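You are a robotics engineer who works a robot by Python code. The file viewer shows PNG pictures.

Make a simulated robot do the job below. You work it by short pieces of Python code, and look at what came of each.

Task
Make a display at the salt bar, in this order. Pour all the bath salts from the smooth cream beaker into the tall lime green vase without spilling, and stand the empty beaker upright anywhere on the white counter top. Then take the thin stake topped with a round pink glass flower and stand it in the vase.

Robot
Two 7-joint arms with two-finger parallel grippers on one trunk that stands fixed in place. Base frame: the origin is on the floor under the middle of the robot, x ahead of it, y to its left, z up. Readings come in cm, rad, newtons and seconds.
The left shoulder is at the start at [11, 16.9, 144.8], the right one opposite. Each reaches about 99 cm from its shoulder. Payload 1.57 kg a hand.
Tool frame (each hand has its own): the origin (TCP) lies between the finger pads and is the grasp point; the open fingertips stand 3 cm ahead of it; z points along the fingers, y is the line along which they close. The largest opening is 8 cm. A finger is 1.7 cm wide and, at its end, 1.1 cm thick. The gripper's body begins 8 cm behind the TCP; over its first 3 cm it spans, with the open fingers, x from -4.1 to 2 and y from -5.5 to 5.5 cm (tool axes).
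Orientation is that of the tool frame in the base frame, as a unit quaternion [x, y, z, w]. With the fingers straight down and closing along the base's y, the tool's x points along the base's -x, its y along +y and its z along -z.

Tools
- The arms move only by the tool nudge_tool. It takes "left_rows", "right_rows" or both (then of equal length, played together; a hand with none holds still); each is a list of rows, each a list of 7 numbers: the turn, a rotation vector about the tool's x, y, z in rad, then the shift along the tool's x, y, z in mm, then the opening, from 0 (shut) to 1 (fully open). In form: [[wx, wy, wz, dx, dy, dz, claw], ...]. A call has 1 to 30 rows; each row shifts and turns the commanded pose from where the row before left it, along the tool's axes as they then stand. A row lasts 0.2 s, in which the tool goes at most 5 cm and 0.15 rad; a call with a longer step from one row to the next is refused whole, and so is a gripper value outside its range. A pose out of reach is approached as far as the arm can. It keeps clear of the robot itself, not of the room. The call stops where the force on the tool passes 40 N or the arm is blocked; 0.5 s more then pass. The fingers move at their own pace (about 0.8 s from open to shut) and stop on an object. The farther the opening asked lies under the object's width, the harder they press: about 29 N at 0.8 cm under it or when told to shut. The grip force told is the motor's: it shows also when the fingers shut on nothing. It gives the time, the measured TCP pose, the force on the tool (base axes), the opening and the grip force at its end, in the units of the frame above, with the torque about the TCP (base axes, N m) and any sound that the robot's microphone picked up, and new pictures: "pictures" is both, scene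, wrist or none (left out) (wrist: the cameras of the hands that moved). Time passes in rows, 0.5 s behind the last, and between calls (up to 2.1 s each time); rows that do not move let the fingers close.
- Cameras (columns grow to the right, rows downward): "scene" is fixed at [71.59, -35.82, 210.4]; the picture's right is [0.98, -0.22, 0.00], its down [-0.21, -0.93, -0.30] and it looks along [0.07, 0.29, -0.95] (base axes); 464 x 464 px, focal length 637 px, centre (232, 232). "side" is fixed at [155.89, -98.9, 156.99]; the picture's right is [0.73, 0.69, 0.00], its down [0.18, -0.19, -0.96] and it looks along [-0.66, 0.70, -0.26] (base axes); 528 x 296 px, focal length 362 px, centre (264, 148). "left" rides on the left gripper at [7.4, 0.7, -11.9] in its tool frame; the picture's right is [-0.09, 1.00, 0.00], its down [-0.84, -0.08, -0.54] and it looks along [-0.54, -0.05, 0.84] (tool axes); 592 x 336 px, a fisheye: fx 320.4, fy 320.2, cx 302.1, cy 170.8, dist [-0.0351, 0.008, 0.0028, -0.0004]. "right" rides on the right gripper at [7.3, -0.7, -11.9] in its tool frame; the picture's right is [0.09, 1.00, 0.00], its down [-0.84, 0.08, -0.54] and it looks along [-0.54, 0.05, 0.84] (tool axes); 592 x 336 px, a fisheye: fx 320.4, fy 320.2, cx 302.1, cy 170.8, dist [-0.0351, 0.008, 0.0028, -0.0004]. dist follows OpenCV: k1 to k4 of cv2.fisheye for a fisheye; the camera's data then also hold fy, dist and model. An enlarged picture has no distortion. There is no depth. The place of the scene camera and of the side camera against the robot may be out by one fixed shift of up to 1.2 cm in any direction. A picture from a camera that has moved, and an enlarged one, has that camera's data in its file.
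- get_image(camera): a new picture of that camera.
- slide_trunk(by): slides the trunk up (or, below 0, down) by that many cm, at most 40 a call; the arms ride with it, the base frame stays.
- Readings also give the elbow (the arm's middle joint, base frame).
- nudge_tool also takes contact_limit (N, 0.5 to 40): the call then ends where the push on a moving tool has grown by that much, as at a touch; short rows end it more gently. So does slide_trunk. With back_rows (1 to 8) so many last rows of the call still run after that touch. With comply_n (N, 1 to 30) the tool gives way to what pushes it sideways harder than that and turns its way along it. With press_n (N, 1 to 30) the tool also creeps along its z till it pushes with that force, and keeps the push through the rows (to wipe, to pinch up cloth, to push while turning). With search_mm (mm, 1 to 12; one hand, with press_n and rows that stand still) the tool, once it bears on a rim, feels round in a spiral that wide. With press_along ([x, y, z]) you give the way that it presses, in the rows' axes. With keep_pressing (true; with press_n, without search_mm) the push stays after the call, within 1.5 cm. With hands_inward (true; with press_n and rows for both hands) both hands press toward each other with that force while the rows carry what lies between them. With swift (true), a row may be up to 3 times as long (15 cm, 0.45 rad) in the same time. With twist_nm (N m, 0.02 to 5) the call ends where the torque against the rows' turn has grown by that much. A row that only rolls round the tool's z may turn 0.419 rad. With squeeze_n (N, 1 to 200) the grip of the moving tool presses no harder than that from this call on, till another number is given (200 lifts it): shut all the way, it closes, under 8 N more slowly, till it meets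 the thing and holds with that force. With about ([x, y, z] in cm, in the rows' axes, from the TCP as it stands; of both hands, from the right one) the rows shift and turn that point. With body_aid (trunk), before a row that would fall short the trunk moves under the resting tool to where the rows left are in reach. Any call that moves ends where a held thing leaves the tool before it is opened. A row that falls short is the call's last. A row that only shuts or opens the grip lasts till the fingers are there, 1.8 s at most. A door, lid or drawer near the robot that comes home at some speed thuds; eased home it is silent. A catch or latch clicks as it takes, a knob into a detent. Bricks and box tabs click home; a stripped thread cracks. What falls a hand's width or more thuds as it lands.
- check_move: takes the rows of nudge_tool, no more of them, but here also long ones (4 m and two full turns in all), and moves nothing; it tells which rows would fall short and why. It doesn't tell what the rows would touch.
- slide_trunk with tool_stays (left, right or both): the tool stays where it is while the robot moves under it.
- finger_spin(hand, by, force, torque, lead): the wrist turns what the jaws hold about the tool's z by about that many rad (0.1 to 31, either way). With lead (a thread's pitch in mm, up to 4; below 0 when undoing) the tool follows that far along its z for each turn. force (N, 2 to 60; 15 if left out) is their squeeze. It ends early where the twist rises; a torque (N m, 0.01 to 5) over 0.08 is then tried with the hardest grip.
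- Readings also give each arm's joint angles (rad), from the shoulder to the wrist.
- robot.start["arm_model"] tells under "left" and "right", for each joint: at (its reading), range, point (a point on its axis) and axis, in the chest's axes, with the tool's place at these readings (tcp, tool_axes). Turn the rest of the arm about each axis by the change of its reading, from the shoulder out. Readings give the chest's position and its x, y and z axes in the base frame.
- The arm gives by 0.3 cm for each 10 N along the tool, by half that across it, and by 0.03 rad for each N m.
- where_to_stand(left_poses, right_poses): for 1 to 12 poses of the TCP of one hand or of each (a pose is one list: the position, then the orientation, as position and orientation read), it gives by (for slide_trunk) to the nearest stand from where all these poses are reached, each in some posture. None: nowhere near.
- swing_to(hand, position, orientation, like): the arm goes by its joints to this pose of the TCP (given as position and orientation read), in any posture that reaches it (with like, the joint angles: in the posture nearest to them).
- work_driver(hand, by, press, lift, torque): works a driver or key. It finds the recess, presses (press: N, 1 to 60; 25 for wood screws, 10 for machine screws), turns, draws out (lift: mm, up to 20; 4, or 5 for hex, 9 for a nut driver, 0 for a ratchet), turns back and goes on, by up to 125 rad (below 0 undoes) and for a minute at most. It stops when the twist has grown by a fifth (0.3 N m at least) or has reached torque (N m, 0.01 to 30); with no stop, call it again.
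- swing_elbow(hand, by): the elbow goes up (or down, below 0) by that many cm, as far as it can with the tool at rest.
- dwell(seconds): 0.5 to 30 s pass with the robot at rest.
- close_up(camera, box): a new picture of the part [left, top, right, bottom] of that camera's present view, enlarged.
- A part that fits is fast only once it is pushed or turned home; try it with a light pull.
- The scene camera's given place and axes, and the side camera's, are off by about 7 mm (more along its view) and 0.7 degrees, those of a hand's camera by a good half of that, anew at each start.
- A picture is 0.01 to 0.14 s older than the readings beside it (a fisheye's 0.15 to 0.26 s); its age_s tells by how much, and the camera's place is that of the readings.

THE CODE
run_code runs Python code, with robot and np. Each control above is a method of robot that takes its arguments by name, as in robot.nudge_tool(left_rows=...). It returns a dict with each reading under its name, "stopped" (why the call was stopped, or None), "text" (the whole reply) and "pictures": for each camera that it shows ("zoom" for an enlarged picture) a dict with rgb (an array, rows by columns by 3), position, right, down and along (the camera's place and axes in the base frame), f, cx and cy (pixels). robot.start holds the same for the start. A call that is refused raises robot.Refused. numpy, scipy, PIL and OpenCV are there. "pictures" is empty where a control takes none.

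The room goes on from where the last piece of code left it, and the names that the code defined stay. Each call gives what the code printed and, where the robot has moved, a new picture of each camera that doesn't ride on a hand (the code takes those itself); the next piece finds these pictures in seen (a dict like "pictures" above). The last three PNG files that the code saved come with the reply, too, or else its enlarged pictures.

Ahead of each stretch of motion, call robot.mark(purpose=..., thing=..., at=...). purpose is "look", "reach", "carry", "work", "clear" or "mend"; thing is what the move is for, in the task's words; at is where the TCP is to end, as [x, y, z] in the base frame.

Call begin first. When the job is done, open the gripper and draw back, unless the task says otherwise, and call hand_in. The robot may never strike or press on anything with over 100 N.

Request:
begin()

```text
The code runs in /workdir/runs/start0.
time: 0.0
left_position: [65.55, 16.99, 118.54]
left_orientation: [0.0, 1.0, -0.001, -0.001]
left_contact_force: [0.4, -0.2, -0.2]
left_moment: [0.01, -0.01, 0.0]
left_opening: 8.02
left_grip_force: 0.0
left_joint angles: [0.848, 0.651, -0.524, 0.075, 0.372, -0.681, 0.342]
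left_elbow: [46.83, 23.44, 141.07]
right_position: [65.49, -16.88, 118.71]
right_orientation: [0.0, 1.0, 0.0, 0.0]
right_contact_force: [-0.8, 0.1, 0.4]
right_moment: [-0.02, 0.01, -0.04]
right_opening: 8.03
right_grip_force: 0.0
right_joint angles: [0.838, 0.641, -0.518, 0.087, 0.346, -0.691, 0.344]
right_elbow: [46.98, -23.46, 140.49]
trunk travel left (down, up): [-76.2, 12.8]
chest position: [0.41, -0.03, 136.28]
chest axes: [[1.0, 0.0, -0.0034], [0.0, 1.0, 0.0], [0.0034, 0.0, 1.0]]
at 0 s; pictures: scene, side
```

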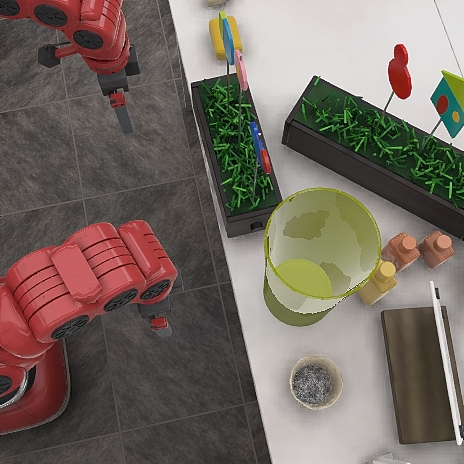

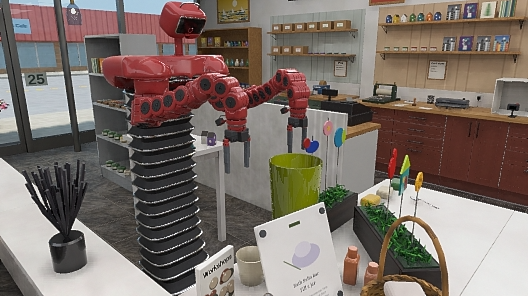

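```python
from PIL import Image
import json
print(robot.start.keys())
print(robot.start['arm_model'])
for k,v in robot.start['pictures'].items(): print(k,{a:b for a,b in v.items() if a!='rgb'})
def sv(p,n,scale=1):
    im=Image.fromarray(np.asarray(p['rgb']).astype('uint8'))
    if scale!=1: im=im.resize((int(im.width*scale),int(im.height*scale)),Image.LANCZOS)
    im.save(n)
def zoom(cam,box,n):
    r=robot.close_up(camera=cam,box=box); p=r['pictures']['zoom']; sv(p,n); print(n,p['rgb'].shape,{a:b for a,b in p.items() if a!='rgb'}); return p
z1=zoom('scene',[170,0,330,200],'z1.png')
z2=zoom('side',[280,100,380,220],'z2.png')
z3=zoom('side',[190,130,370,296],'z3.png')
```

```text
dict_keys(['stopped', 'text', 'time', 'left_position', 'left_orientation', 'left_contact_force', 'left_moment', 'left_opening', 'left_grip_force', 'left_joint angles', 'left_elbow', 'right_position', 'right_orientation', 'right_contact_force', 'right_moment', 'right_opening', 'right_grip_force', 'right_joint angles', 'right_elbow', 'trunk travel left (down, up)', 'chest position', 'chest axes', 'pictures', 'arm_model'])
{'left': {'at': [0.84736, 0.65153, -0.52377, 0.07557, 0.37193, -0.67998, 0.34226], 'range': [[-2.46091, 2.46091], [-0.41888, 0.64577], [-0.62832, 0.62832], [-0.29671, 0.64577], [-2.86234, 2.86234], [-0.68068, 0.68068], [-3.00197, 3.00197]], 'point': [[10.51, 16.94, 8.59], [16.55, 23.72, -5.99], [25.28, 29.28, -1.94], [46.42, 23.39, 4.8], [51.24, 21.67, 7.44], [64.56, 16.93, 4.3], [64.59, 16.93, -1.7]], 'axis': [[-0.0034, 0.0, 1.0], [2.2487, -1.9858, 0.0076], [-0.5018, -0.5612, 1.8529], [-0.6243, -3.7313, -1.2992], [-0.8375, 0.2993, -0.4572], [-1.0073, -2.8258, -0.0049], [-0.0057, 0.0003, 1.0]], 'slides': [False, False, False, False, False, False, False], 'tcp': [64.68, 16.92, -17.2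], 'tool_axes': [[-1.0, 0.0002, -0.0057], [0.0002, 1.0, -0.0003], [0.0057, -0.0003, -1.0]]}, 'right': {'at': [0.83758, 0.64071, -0.51854, 0.08709, 0.34558, -0.6915, 0.34453], 'range': [[-2.46091, 2.46091], [-0.41888, 0.64577], [-0.62832, 0.62832], [-0.29671, 0.64577], [-2.86234, 2.86234], [-0.68068, 0.68068], [-3.00197, 3.00197]], 'point': [[10.51, -16.94, 8.59], [16.56, -23.6, -6.15], [25.42, -29.19, -2.41], [46.52, -23.39, 4.44], [51.25, -21.69, 7.25], [64.54, -16.93, 4.46], [64.58, -16.92, -1.54]], 'axis': [[0.0034, 0.0, -1.0], [-2.229, -2.0078, -0.0076], [0.4671, -0.5115, -1.8762], [0.6484, -3.7642, 1.1877], [0.8213, 0.2955, 0.488], [1.0134, -2.8236, 0.004], [0.0064, 0.0009, -1.0]], 'slides': [False, False, False, False, False, False, False], 'tcp': [64.68, -16.91, -17.04], 'tool_axes': [[-1.0, 0.0, -0.0064], [0.0, 1.0, 0.0009], [0.0064, 0.0009, -1.0]]}}
scene {'position': array([ 71.59, -35.82, 210.4 ]), 'right': array([ 0.9755, -0.22  ,  0.    ]), 'down': array([-0.2099, -0.9305, -0.3002]), 'along': array([ 0.0661,  0.2929, -0.9539]), 'f': 637.4, 'cx': 232.0, 'cy': 232.0, 'age_s': 0.113}
right {'position': array([ 58.31, -17.65, 130.55]), 'right': array([-0.0926,  0.9958,  0.0012]), 'down': array([0.8375, 0.0772, 0.5409]), 'along': array([ 0.5386,  0.051 , -0.841 ]), 'f': 320.4, 'cx': 302.1, 'cy': 170.8, 'fy': 320.2, 'dist': array([-0.0351,  0.008 ,  0.0028, -0.0004]), 'model': 'fisheye', 'age_s': 0.244}
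left {'position': array([ 58.19,  17.56, 130.58]), 'right': array([ 9.170e-02,  9.958e-01, -8.000e-04]), 'down': array([ 0.837 , -0.0767,  0.5418]), 'along': array([ 0.5395, -0.0504, -0.8405]), 'f': 320.4, 'cx': 302.1, 'cy': 170.8, 'fy': 320.2, 'dist': array([-0.0351,  0.008 ,  0.0028, -0.0004]), 'model': 'fisheye', 'age_s': 0.243}
side {'position': array([155.89, -98.9 , 156.99]), 'right': array([0.7276, 0.686 , 0.    ]), 'down': array([ 0.1798, -0.1907, -0.965 ]), 'along': array([-0.6621,  0.7021, -0.2621]), 'f': 362.4, 'cx': 264.0, 'cy': 148.0, 'age_s': 0.12}
z1.png (464, 464, 3) {'position': array([ 71.59, -35.82, 210.4 ]), 'right': array([ 0.9755, -0.22  ,  0.    ]), 'down': array([-0.2099, -0.9305, -0.3002]), 'along': array([ 0.0661,  0.2929, -0.9539]), 'f': 1478.8, 'cx': 190.2, 'cy': 538.2, 'age_s': 0.113}
z2.png (296, 528, 3) {'position': array([155.89, -98.9 , 156.99]), 'right': array([0.7276, 0.686 , 0.    ]), 'down': array([ 0.1798, -0.1907, -0.965 ]), 'along': array([-0.6621,  0.7021, -0.2621]), 'f': 894.0, 'cx': 101.2, 'cy': 118.4, 'age_s': 0.12}
z3.png (296, 528, 3) {'position': array([155.89, -98.9 , 156.99]), 'right': array([0.7276, 0.686 , 0.    ]), 'down': array([ 0.1798, -0.1907, -0.965 ]), 'along': array([-0.6621,  0.7021, -0.2621]), 'f': 646.3, 'cx': 235.5, 'cy': 32.1, 'age_s': 0.12}
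at 0 s; pictures: z1.png, z2.png, z3.png
```

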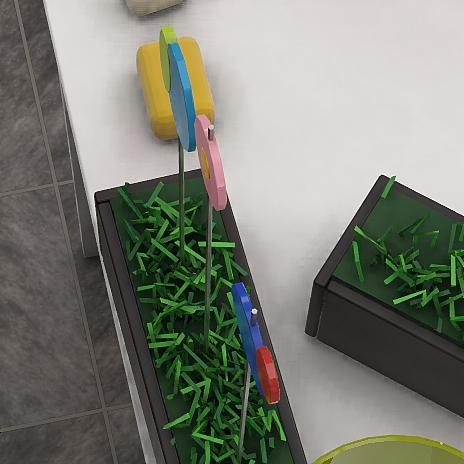

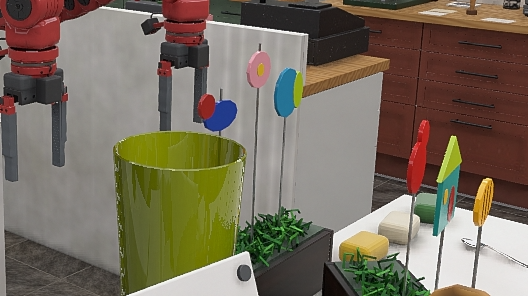

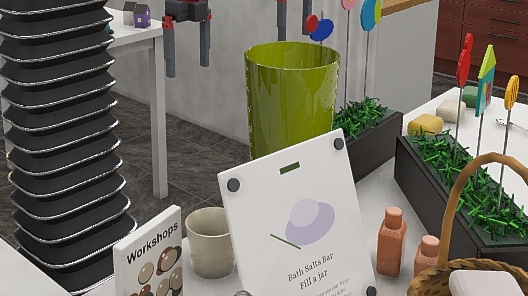

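```python
pl=robot.get_image(camera='left')['pictures']['left']; sv(pl,'l.png',2)
pr=robot.get_image(camera='right')['pictures']['right']; sv(pr,'r.png',2)
z4=zoom('scene',[244,244,464,464],'z4.png')
```

```text
z4.png (464, 464, 3) {'position': array([ 71.59, -35.82, 210.4 ]), 'right': array([ 0.9755, -0.22  ,  0.    ]), 'down': array([-0.2099, -0.9305, -0.3002]), 'along': array([ 0.0661,  0.2929, -0.9539]), 'f': 1344.4, 'cx': -25.3, 'cy': -25.3, 'age_s': 0.113}
at 0 s; pictures: l.png, r.png, z4.png
```

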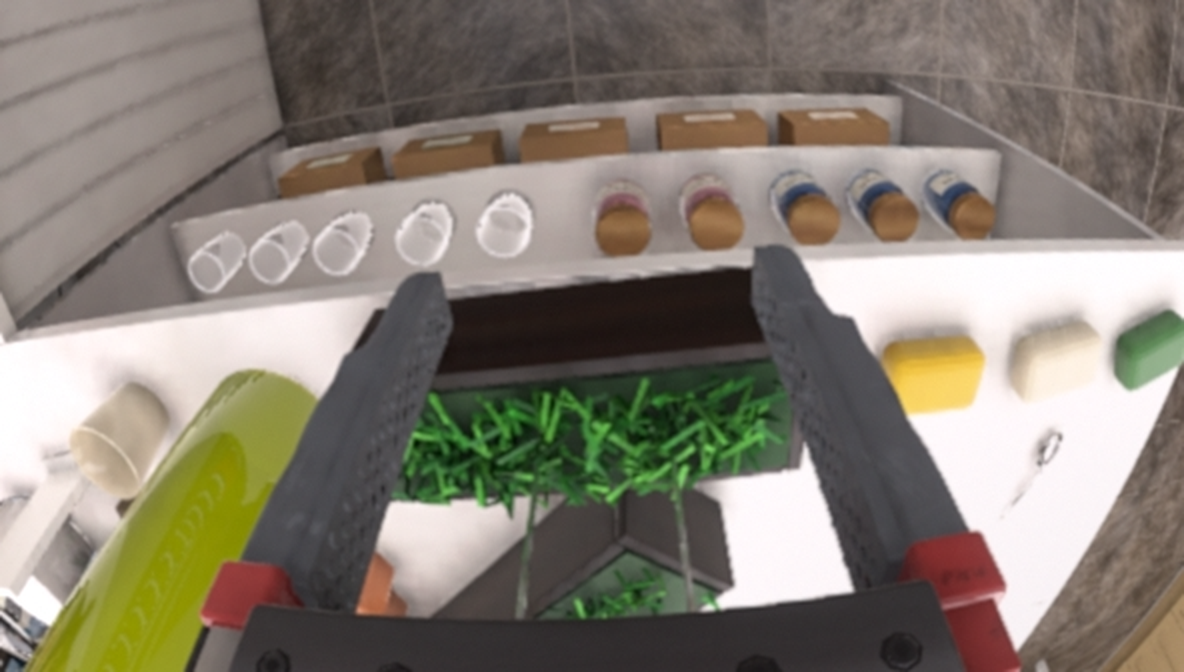

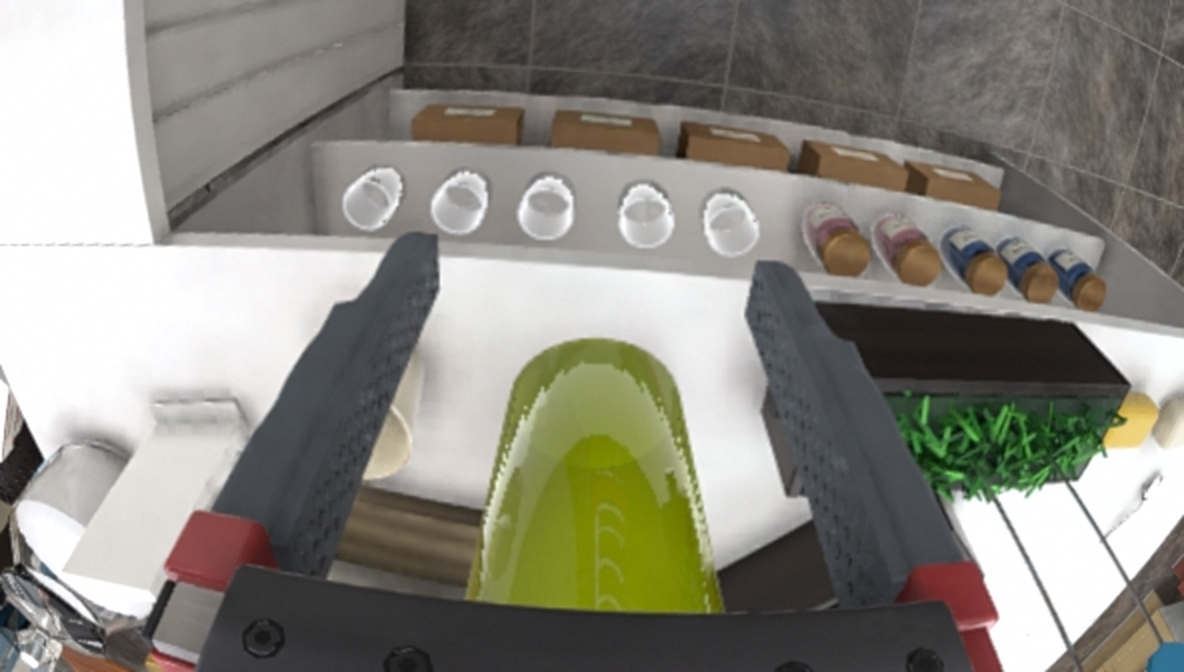

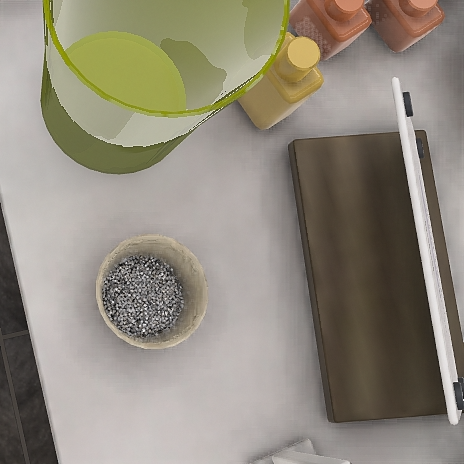

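```python
zb_s=zoom('scene',[276,343,356,423],'zb_s.png')
zb_d=zoom('side',[206,240,294,290],'zb_d.png')
zb_l=zoom('left',[20,175,110,265],'zb_l.png')
sv(zb_s,'zb_s.png',2);sv(zb_d,'zb_d.png',2);sv(zb_l,'zb_l.png',2)
```

```text
zb_s.png (464, 464, 3) {'position': array([ 71.59, -35.82, 210.4 ]), 'right': array([ 0.9755, -0.22  ,  0.    ]), 'down': array([-0.2099, -0.9305, -0.3002]), 'along': array([ 0.0661,  0.2929, -0.9539]), 'f': 3697.0, 'cx': -255.2, 'cy': -643.8, 'age_s': 0.113}
zb_d.png (296, 528, 3) {'position': array([155.89, -98.9 , 156.99]), 'right': array([0.7276, 0.686 , 0.    ]), 'down': array([ 0.1798, -0.1907, -0.965 ]), 'along': array([-0.6621,  0.7021, -0.2621]), 'f': 2145.7, 'cx': 346.9, 'cy': -544.6, 'age_s': 0.12}
zb_l.png (592, 592, 3) {'position': array([ 58.19,  17.56, 130.58]), 'right': array([ 9.170e-02,  9.958e-01, -8.000e-04]), 'down': array([ 0.837 , -0.0767,  0.5418]), 'along': array([ 0.5395, -0.0504, -0.8405]), 'f': 933.8, 'cx': 1239.7, 'cy': 81.6, 'age_s': 0.243}
at 0 s; pictures: zb_s.png, zb_d.png, zb_l.png
```

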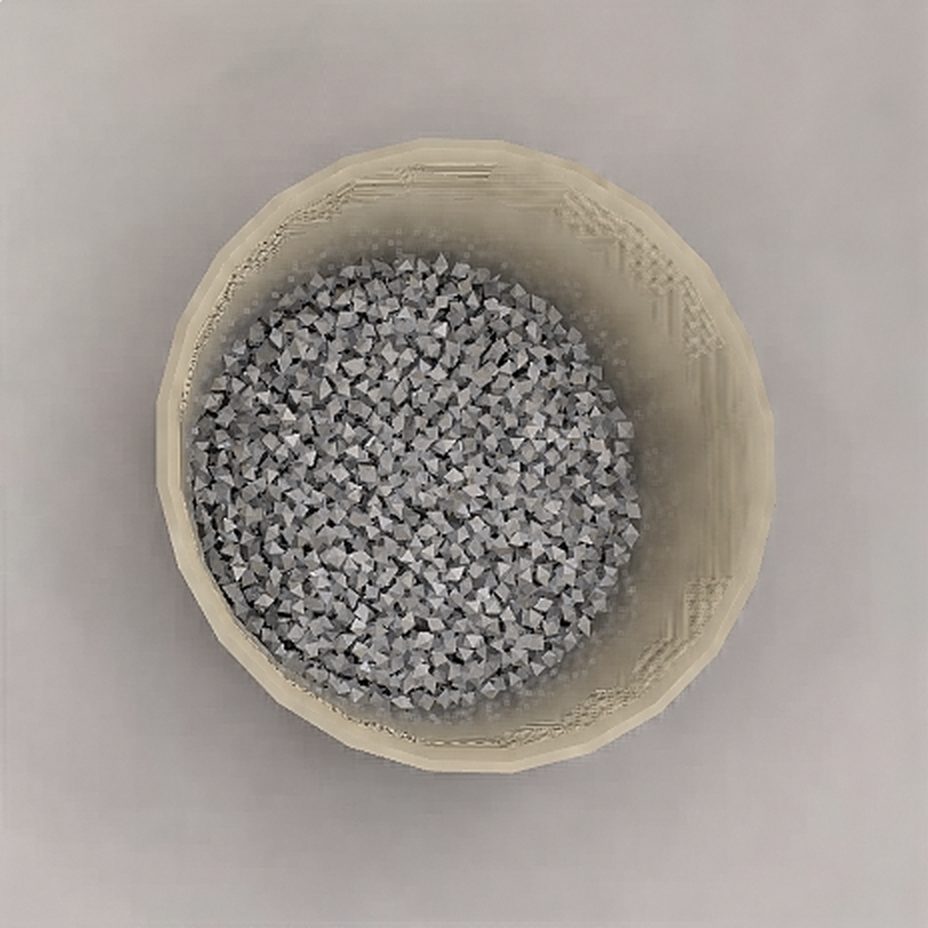

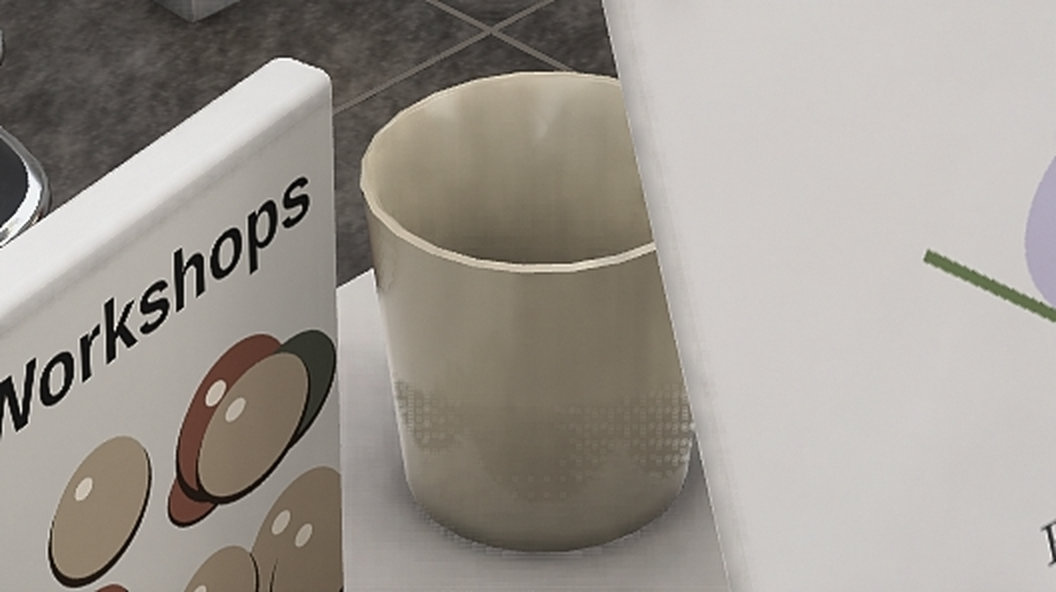

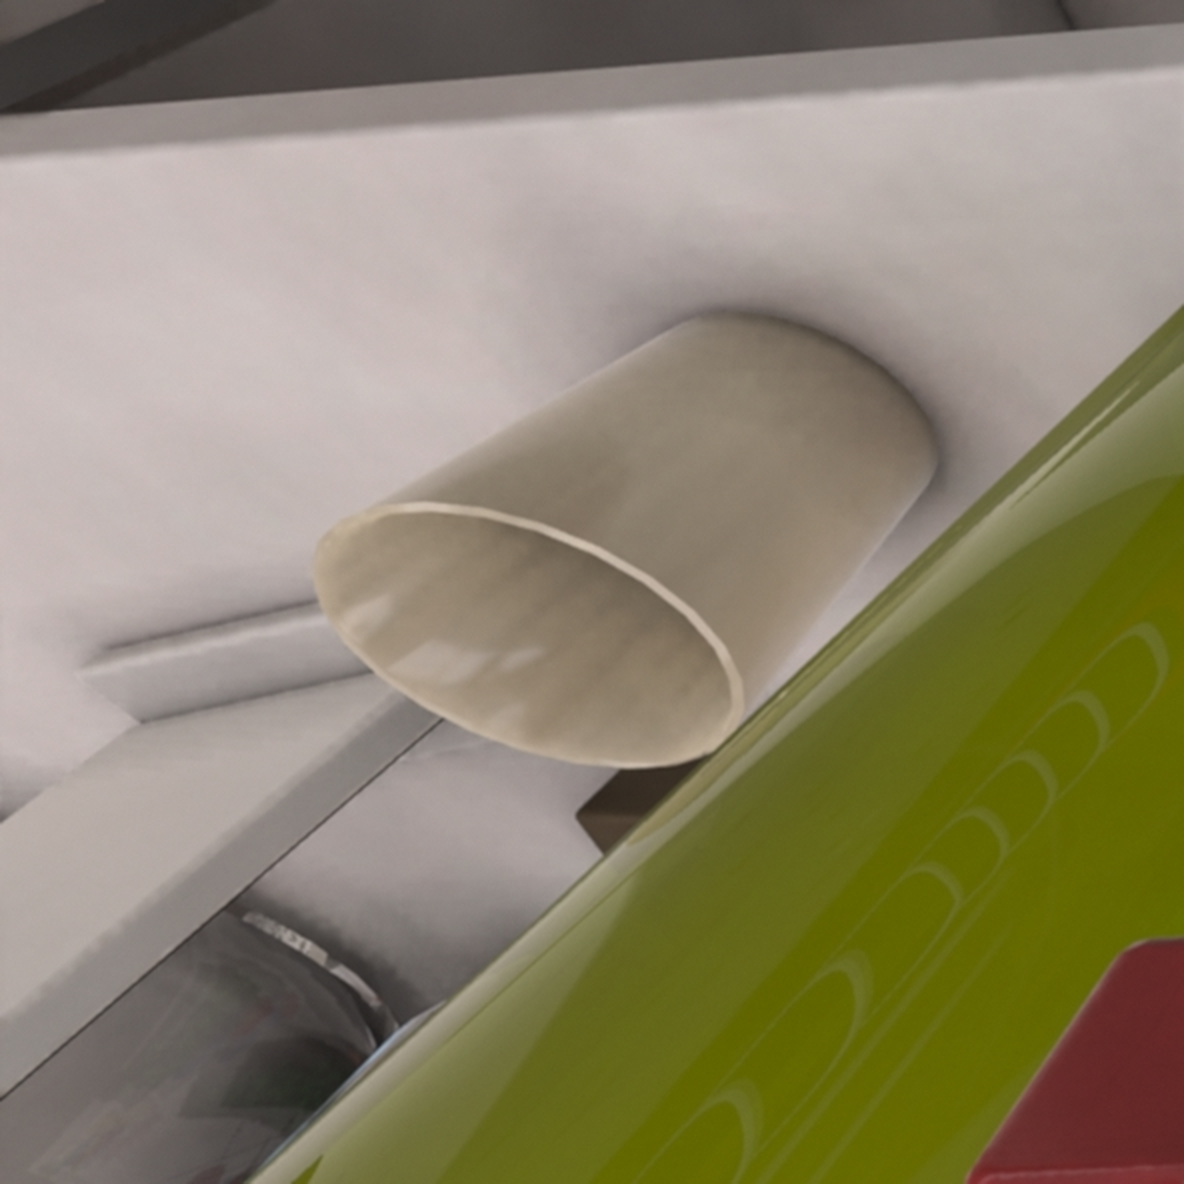

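```python
import cv2
from scipy.optimize import least_squares
from scipy.spatial.transform import Rotation as Rot
np.set_printoptions(precision=3,suppress=True,linewidth=160)
def axes(p): return np.array([p['right'],p['down'],p['along']],float)
def ray(p,u,v):
    if p.get('model')=='fisheye':
        K=np.array([[p['f'],0,p['cx']],[0,p['fy'],p['cy']],[0,0,1.]])
        xy=cv2.fisheye.undistortPoints(np.array([[[u,v]]],float),K,np.array(p['dist'],float))[0,0]
    else: xy=[(u-p['cx'])/p['f'],(v-p['cy'])/p['f']]
    d=np.array([xy[0],xy[1],1.])@axes(p); return np.array(p['position'],float),d/np.linalg.norm(d)
def proj(p,X):
    X=np.atleast_2d(np.array(X,float)); c=(X-p['position'])@axes(p).T
    if p.get('model')=='fisheye':
        r=np.hypot(c[:,0],c[:,1]); th=np.arctan2(r,c[:,2]); k=p['dist']
        td=th*(1+k[0]*th**2+k[1]*th**4+k[2]*th**6+k[3]*th**8)
        return np.c_[p['f']*td*c[:,0]/r+p['cx'],p['fy']*td*c[:,1]/r+p['cy']]
    return np.c_[p['f']*c[:,0]/c[:,2]+p['cx'],p['f']*c[:,1]/c[:,2]+p['cy']]
def onz(p,u,v,z):
    o,d=ray(p,u,v); return o+d*(z-o[2])/d[2]
def tri(obs):
    A=np.zeros((3,3));b=np.zeros(3);R=[]
    for p,u,v in obs:
        o,d=ray(p,u,v);M=np.eye(3)-np.outer(d,d);A+=M;b+=M@o;R.append((o,M))
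    X=np.linalg.solve(A,b); return X,[round(float(np.linalg.norm(M@(X-o))),2) for o,M in R]
def circ(c,n=720):
    t=np.linspace(0,2*np.pi,n); return np.c_[c[0]+c[3]*np.cos(t),c[1]+c[3]*np.sin(t),np.full(n,c[2])]
def cres(c,obs):
    out=[]
    for p,pts in obs:
        P=proj(p,circ(c)); dist=np.linalg.norm(np.array(c[:3])-p['position'])
        cont=P.astype(np.float32).reshape(-1,1,2)
        for q in pts: out.append(cv2.pointPolygonTest(cont,(float(q[0]),float(q[1])),True)*dist/p['f'])
    return np.array(out)
def fitc(obs,c0):
    r=least_squares(cres,c0,args=(obs,),diff_step=1e-4); return r.x,r.fun
h=lambda L:np.array(L,float)/2
rim_s=(zb_s,h([(156,460),(176,335),(240,226),(340,156),(450,138),(560,154),(650,208),(745,335),(776,470),(752,595),(690,690),(590,752),(470,773),(355,750),(258,688),(185,590)]))
rim_d=(zb_d,h([(360,178),(376,133),(440,91),(540,71),(610,77),(378,220),(450,260),(530,273),(600,268),(650,253)]))
rim_l=(zb_l,h([(312,570),(335,525),(420,501),(520,516),(620,560),(710,627),(746,700),(720,748),(630,768),(520,748),(400,692),(335,628)]))
for ob in ([rim_s,rim_d],[rim_s,rim_l],[rim_d,rim_l],[rim_s,rim_d,rim_l]):
    c,f=fitc(ob,[86,-32,100,4.4]); print(c,np.abs(f).max())
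zv_s=zoom('scene',[250,180,400,330],'zv_s.png');zv_d=zoom('side',[236,146,360,216],'zv_d.png');zv_r=zoom('right',[220,150,380,310],'zv_r.png')
sv(zv_s,'zv_s.png',2);sv(zv_d,'zv_d.png',2);sv(zv_r,'zv_r.png',2)
```

```text
[ 87.432 -31.019  97.938   4.696] 0.5095224748192757
[ 87.195 -31.021  99.827   4.498] 0.19260998640320268
[ 88.053 -32.571  98.847   4.574] 0.14713905781349274
[ 87.624 -31.669  99.128   4.617] 0.8892530545870881
zv_s.png (464, 464, 3) {'position': array([ 71.59, -35.82, 210.4 ]), 'right': array([ 0.976, -0.22 ,  0.   ]), 'down': array([-0.21, -0.93, -0.3 ]), 'along': array([ 0.066,  0.293, -0.954]), 'f': 1971.7, 'cx': -55.7, 'cy': 160.9, 'age_s': 0.113}
zv_d.png (296, 528, 3) {'position': array([155.89, -98.9 , 156.99]), 'right': array([0.728, 0.686, 0.   ]), 'down': array([ 0.18 , -0.191, -0.965]), 'along': array([-0.662,  0.702, -0.262]), 'f': 1532.6, 'cx': 120.2, 'cy': 8.5, 'age_s': 0.12}
zv_r.png (592, 592, 3) {'position': array([ 58.31, -17.65, 130.55]), 'right': array([-0.093,  0.996,  0.001]), 'down': array([0.838, 0.077, 0.541]), 'along': array([ 0.539,  0.051, -0.841]), 'f': 1073.8, 'cx': 303.9, 'cy': 73.4, 'age_s': 0.244}
at 0 s; pictures: zv_s.png, zv_d.png, zv_r.png
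```

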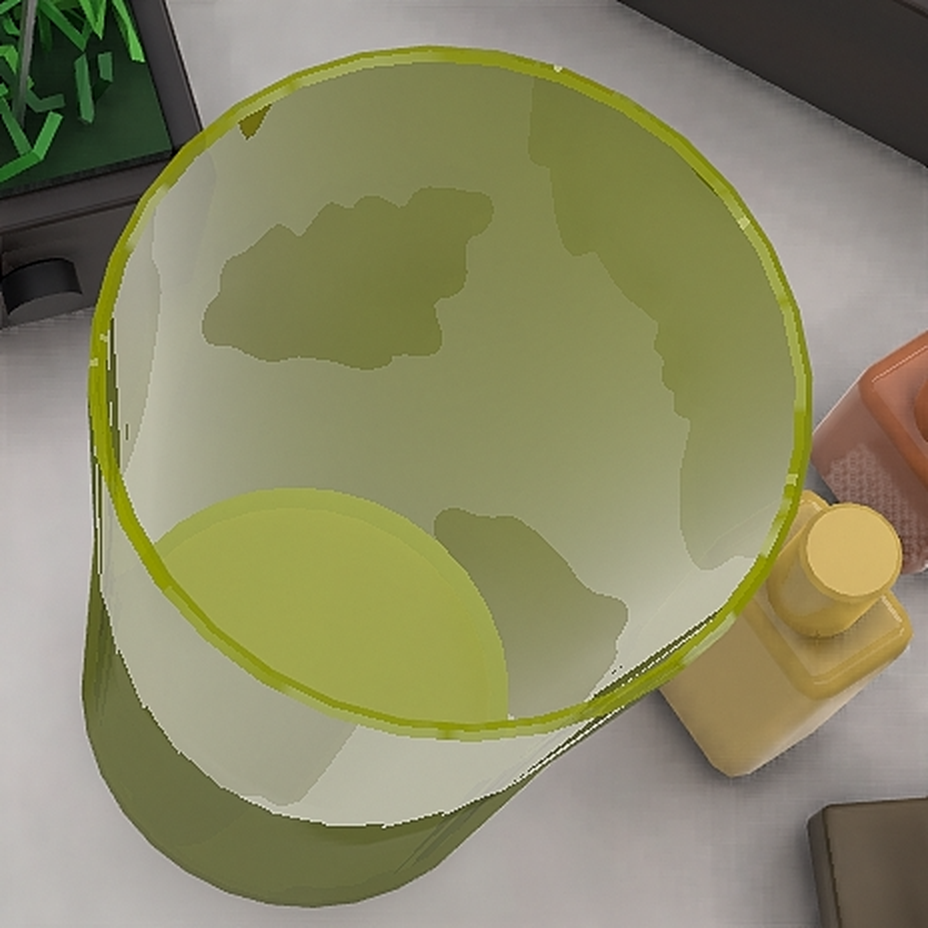

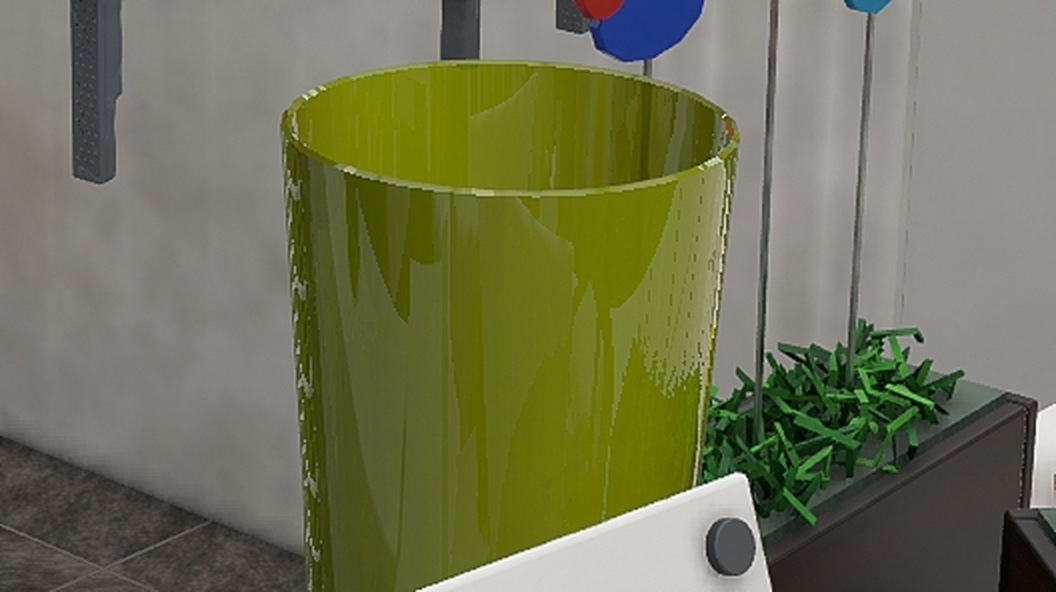

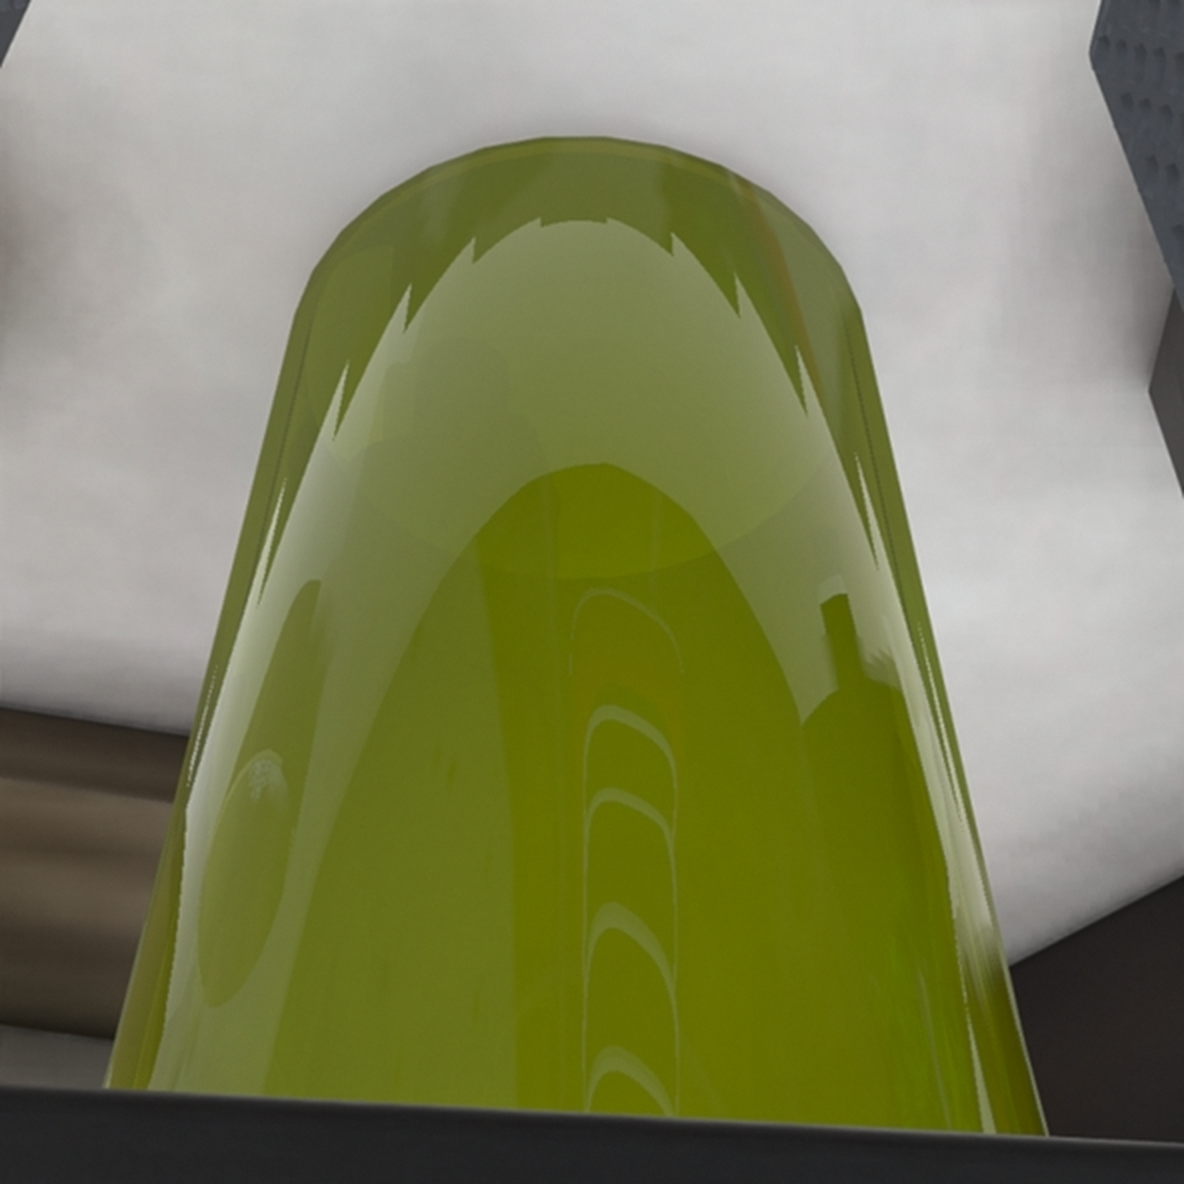

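```python
bb_d=(zb_d,h([(410,500),(430,522),(480,543),(545,551),(610,540),(660,515),(682,485)]))
bb_l=(zb_l,h([(700,316),(735,311),(800,326),(860,357),(910,400),(936,445),(936,468)]))
print('beaker base',fitc([bb_d,bb_l],[88,-32,90,3.8]))
vr_s=(zv_s,h([(89,390),(106,265),(160,170),(250,93),(350,54),(450,45),(560,64),(660,115),(760,220),(812,380),(795,520),(730,630),(620,708),(470,742),(340,720),(220,650),(130,540)]))
vr_d=(zv_d,h([(280,125),(305,92),(380,69),(480,60),(600,68),(700,96),(740,135),(715,168),(620,191),(520,197),(400,186),(310,158)]))
print('vase rim',fitc([vr_s,vr_d],[90,-14,120,8.5]))
vb_s=(zv_s,h([(84,720),(100,785),(150,852),(220,892),(310,908),(390,893),(440,866)]))
vb_r=(zv_r,h([(312,272),(370,203),(470,152),(580,136),(680,152),(780,203),(843,272)]))
print('vase base',fitc([vb_s,vb_r],[90,-14,90,7]))
za=zoom('side',[208,110,328,178],'za.png');zb=zoom('scene',[80,70,160,150],'zb.png');zc=zoom('scene',[120,280,200,360],'zc.png')
sv(za,'za.png',2);sv(zb,'zb.png',2);sv(zc,'zc.png',2)
```

```text
beaker base (array([ 88.055, -32.621,  90.557,   3.701]), array([ 0.082,  0.012,  0.033, -0.006, -0.033, -0.093, -0.048,  0.004, -0.11 , -0.036,  0.041,  0.054,  0.01 ,  0.055]))
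vase rim (array([ 89.692, -13.622, 123.789,   8.351]), array([ 0.167,  0.044, -0.016, -0.071, -0.089, -0.104, -0.157, -0.166, -0.149, -0.042, -0.013,  0.017,  0.121,  0.158,  0.196,  0.246,  0.222, -0.541, -0.274,
       -0.081, -0.009,  0.074,  0.239,  0.469,  0.053,  0.004, -0.084, -0.183, -0.352]))
vase base (array([ 88.709, -15.007,  91.857,   5.898]), array([-0.276,  0.003,  0.377,  0.672,  0.62 ,  0.24 , -0.15 , -0.89 , -0.577, -0.224, -0.015,  0.113,  0.129, -0.036]))
za.png (296, 528, 3) {'position': array([155.89, -98.9 , 156.99]), 'right': array([0.728, 0.686, 0.   ]), 'down': array([ 0.18 , -0.191, -0.965]), 'along': array([-0.662,  0.702, -0.262]), 'f': 1577.7, 'cx': 246.6, 'cy': 165.4, 'age_s': 0.12}
zb.png (464, 464, 3) {'position': array([ 71.59, -35.82, 210.4 ]), 'right': array([ 0.976, -0.22 ,  0.   ]), 'down': array([-0.21, -0.93, -0.3 ]), 'along': array([ 0.066,  0.293, -0.954]), 'f': 3697.0, 'cx': 881.6, 'cy': 939.6, 'age_s': 0.113}
zc.png (464, 464, 3) {'position': array([ 71.59, -35.82, 210.4 ]), 'right': array([ 0.976, -0.22 ,  0.   ]), 'down': array([-0.21, -0.93, -0.3 ]), 'along': array([ 0.066,  0.293, -0.954]), 'f': 3697.0, 'cx': 649.6, 'cy': -278.4, 'age_s': 0.113}
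at 0 s; pictures: za.png, zb.png, zc.png
```

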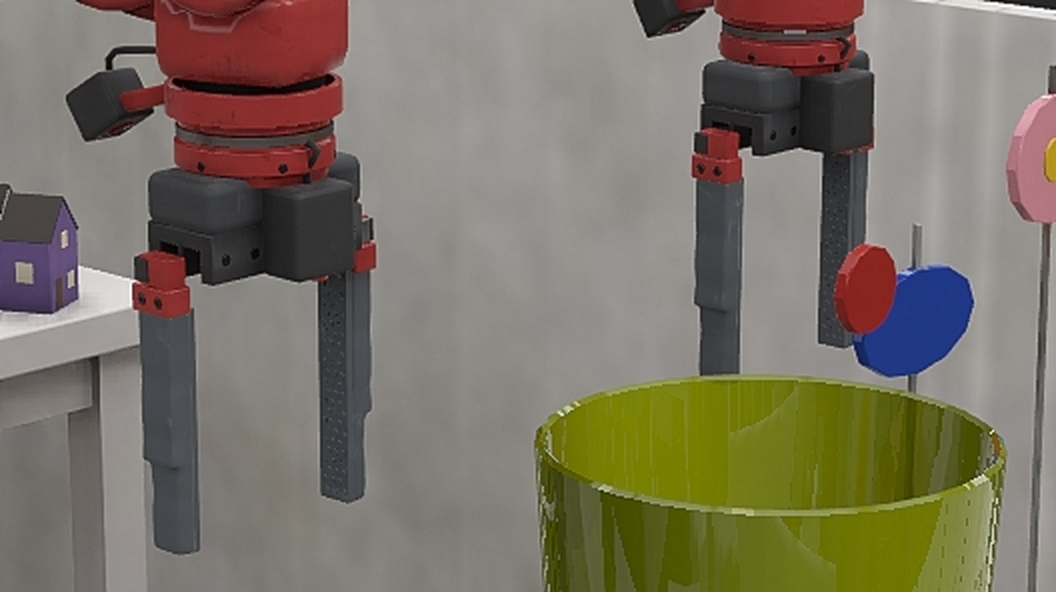

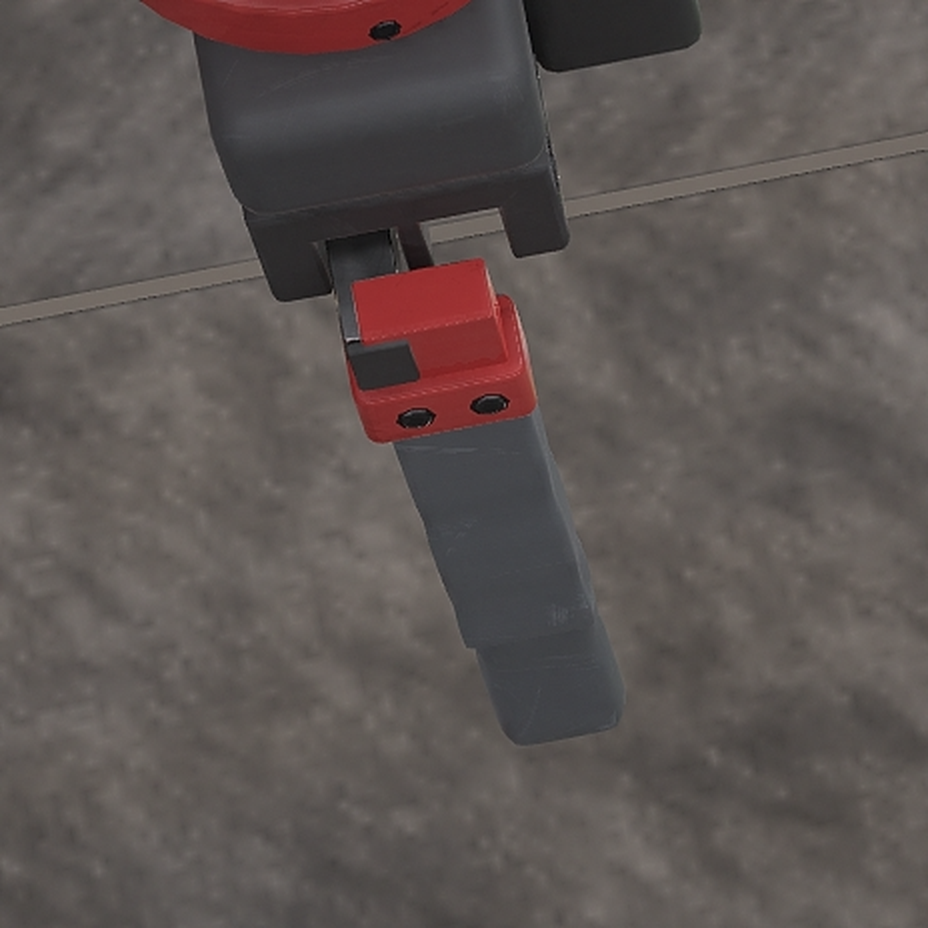

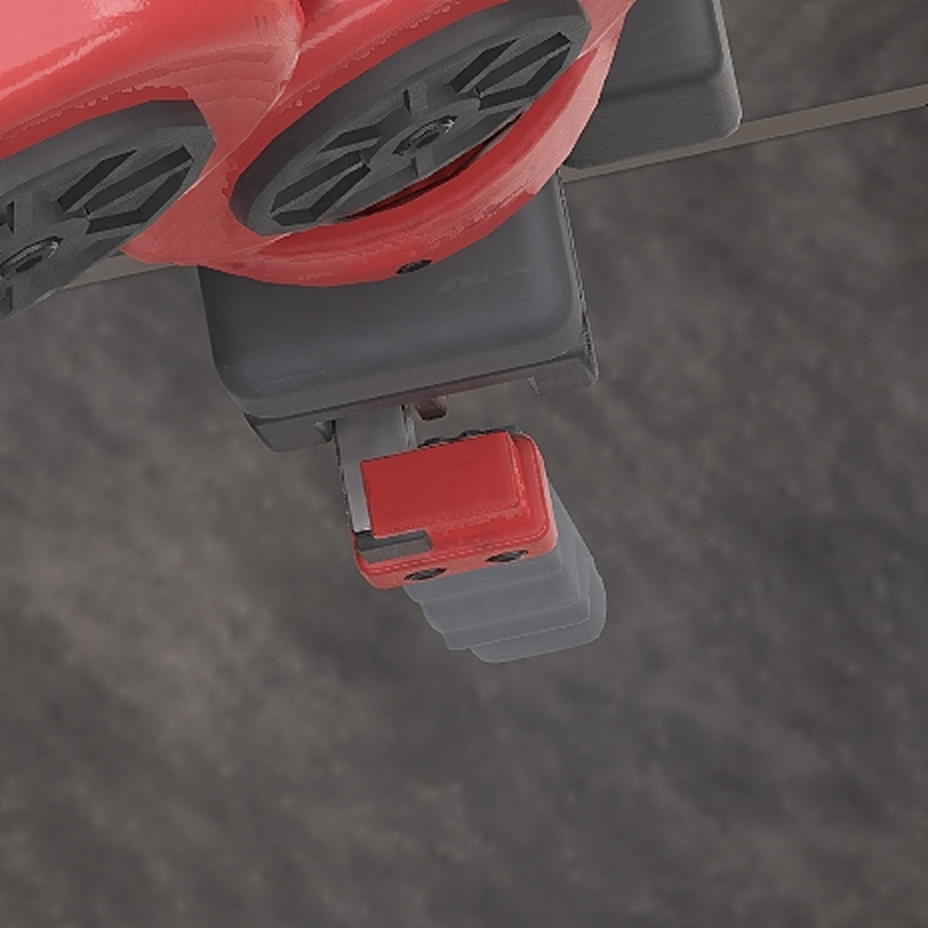

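```python
zs_s=zoom('scene',[180,30,320,170],'zs_s.png');zs_d=zoom('side',[270,110,400,215],'zs_d.png');zs_l=zoom('left',[200,150,420,330],'zs_l.png')
sv(zs_s,'zs_s.png',2);sv(zs_d,'zs_d.png',2);sv(zs_l,'zs_l.png',2)
```

```text
zs_s.png (464, 464, 3) {'position': array([ 71.59, -35.82, 210.4 ]), 'right': array([ 0.976, -0.22 ,  0.   ]), 'down': array([-0.21, -0.93, -0.3 ]), 'along': array([ 0.066,  0.293, -0.954]), 'f': 2112.6, 'cx': 172.3, 'cy': 669.5, 'age_s': 0.113}
zs_d.png (296, 528, 3) {'position': array([155.89, -98.9 , 156.99]), 'right': array([0.728, 0.686, 0.   ]), 'down': array([ 0.18 , -0.191, -0.965]), 'along': array([-0.662,  0.702, -0.262]), 'f': 1021.7, 'cx': 63.8, 'cy': 107.1, 'age_s': 0.12}
zs_l.png (592, 592, 3) {'position': array([ 58.19,  17.56, 130.58]), 'right': array([ 0.092,  0.996, -0.001]), 'down': array([ 0.837, -0.077,  0.542]), 'along': array([ 0.539, -0.05 , -0.841]), 'f': 742.8, 'cx': 272.3, 'cy': 105.3, 'age_s': 0.243}
at 0 s; pictures: zs_s.png, zs_d.png, zs_l.png
```

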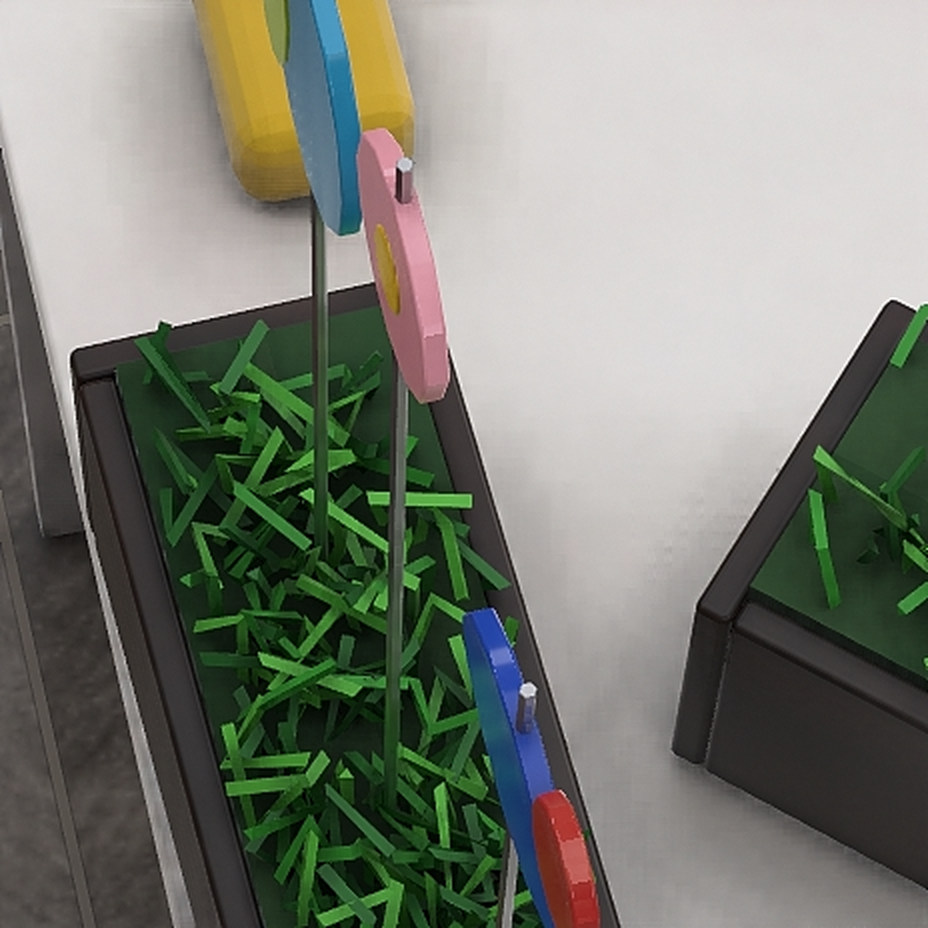

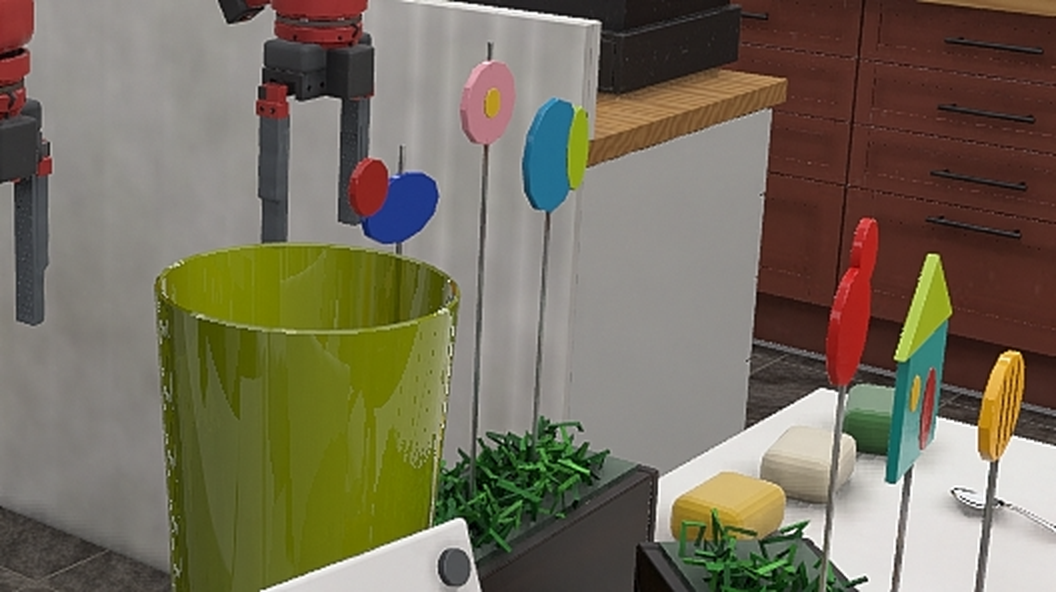

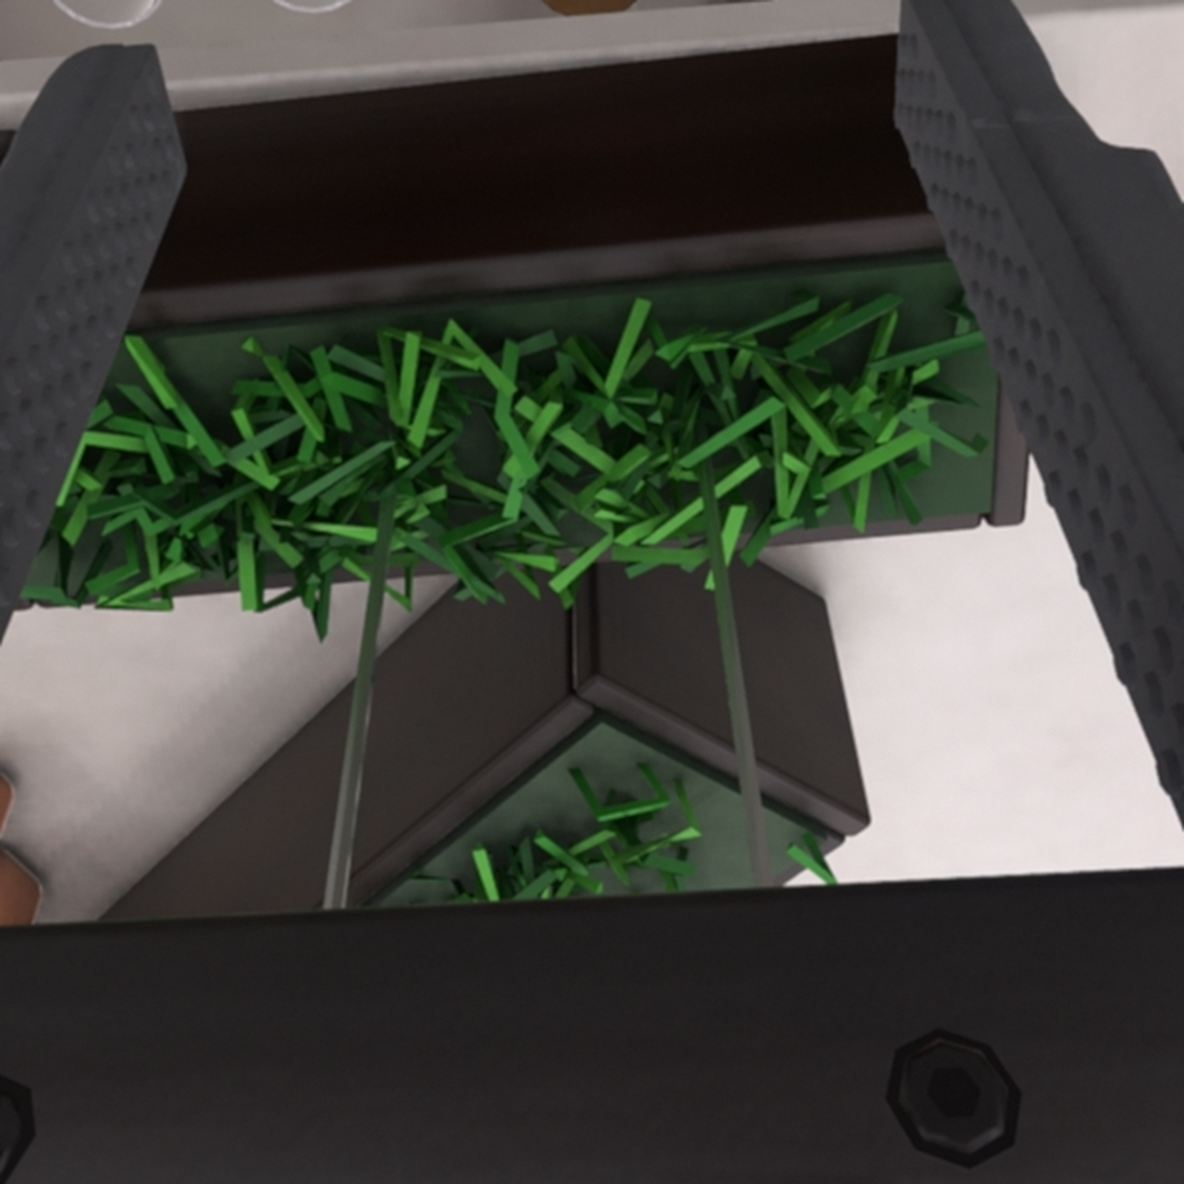

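```python
zs_r=zoom('right',[420,140,592,336],'zs_r.png');zs_d2=zoom('side',[286,112,374,161],'zs_d2.png');zb_r=zoom('right',[140,160,240,260],'zb_r.png')
sv(zs_r,'zs_r.png',2);sv(zs_d2,'zs_d2.png',2);sv(zb_r,'zb_r.png',2)
```

```text
zs_r.png (592, 592, 3) {'position': array([ 58.31, -17.65, 130.55]), 'right': array([-0.093,  0.996,  0.001]), 'down': array([0.838, 0.077, 0.541]), 'along': array([ 0.539,  0.051, -0.841]), 'f': 494.8, 'cx': -192.5, 'cy': 107.4, 'age_s': 0.244}
zs_d2.png (296, 528, 3) {'position': array([155.89, -98.9 , 156.99]), 'right': array([0.728, 0.686, 0.   ]), 'down': array([ 0.18 , -0.191, -0.965]), 'along': array([-0.662,  0.702, -0.262]), 'f': 2174.7, 'cx': -132.0, 'cy': 217.0, 'age_s': 0.12}
zb_r.png (592, 592, 3) {'position': array([ 58.31, -17.65, 130.55]), 'right': array([-0.093,  0.996,  0.001]), 'down': array([0.838, 0.077, 0.541]), 'along': array([ 0.539,  0.051, -0.841]), 'f': 1549.8, 'cx': 896.4, 'cy': 78.1, 'age_s': 0.244}
at 0 s; pictures: zs_r.png, zs_d2.png, zb_r.png
```

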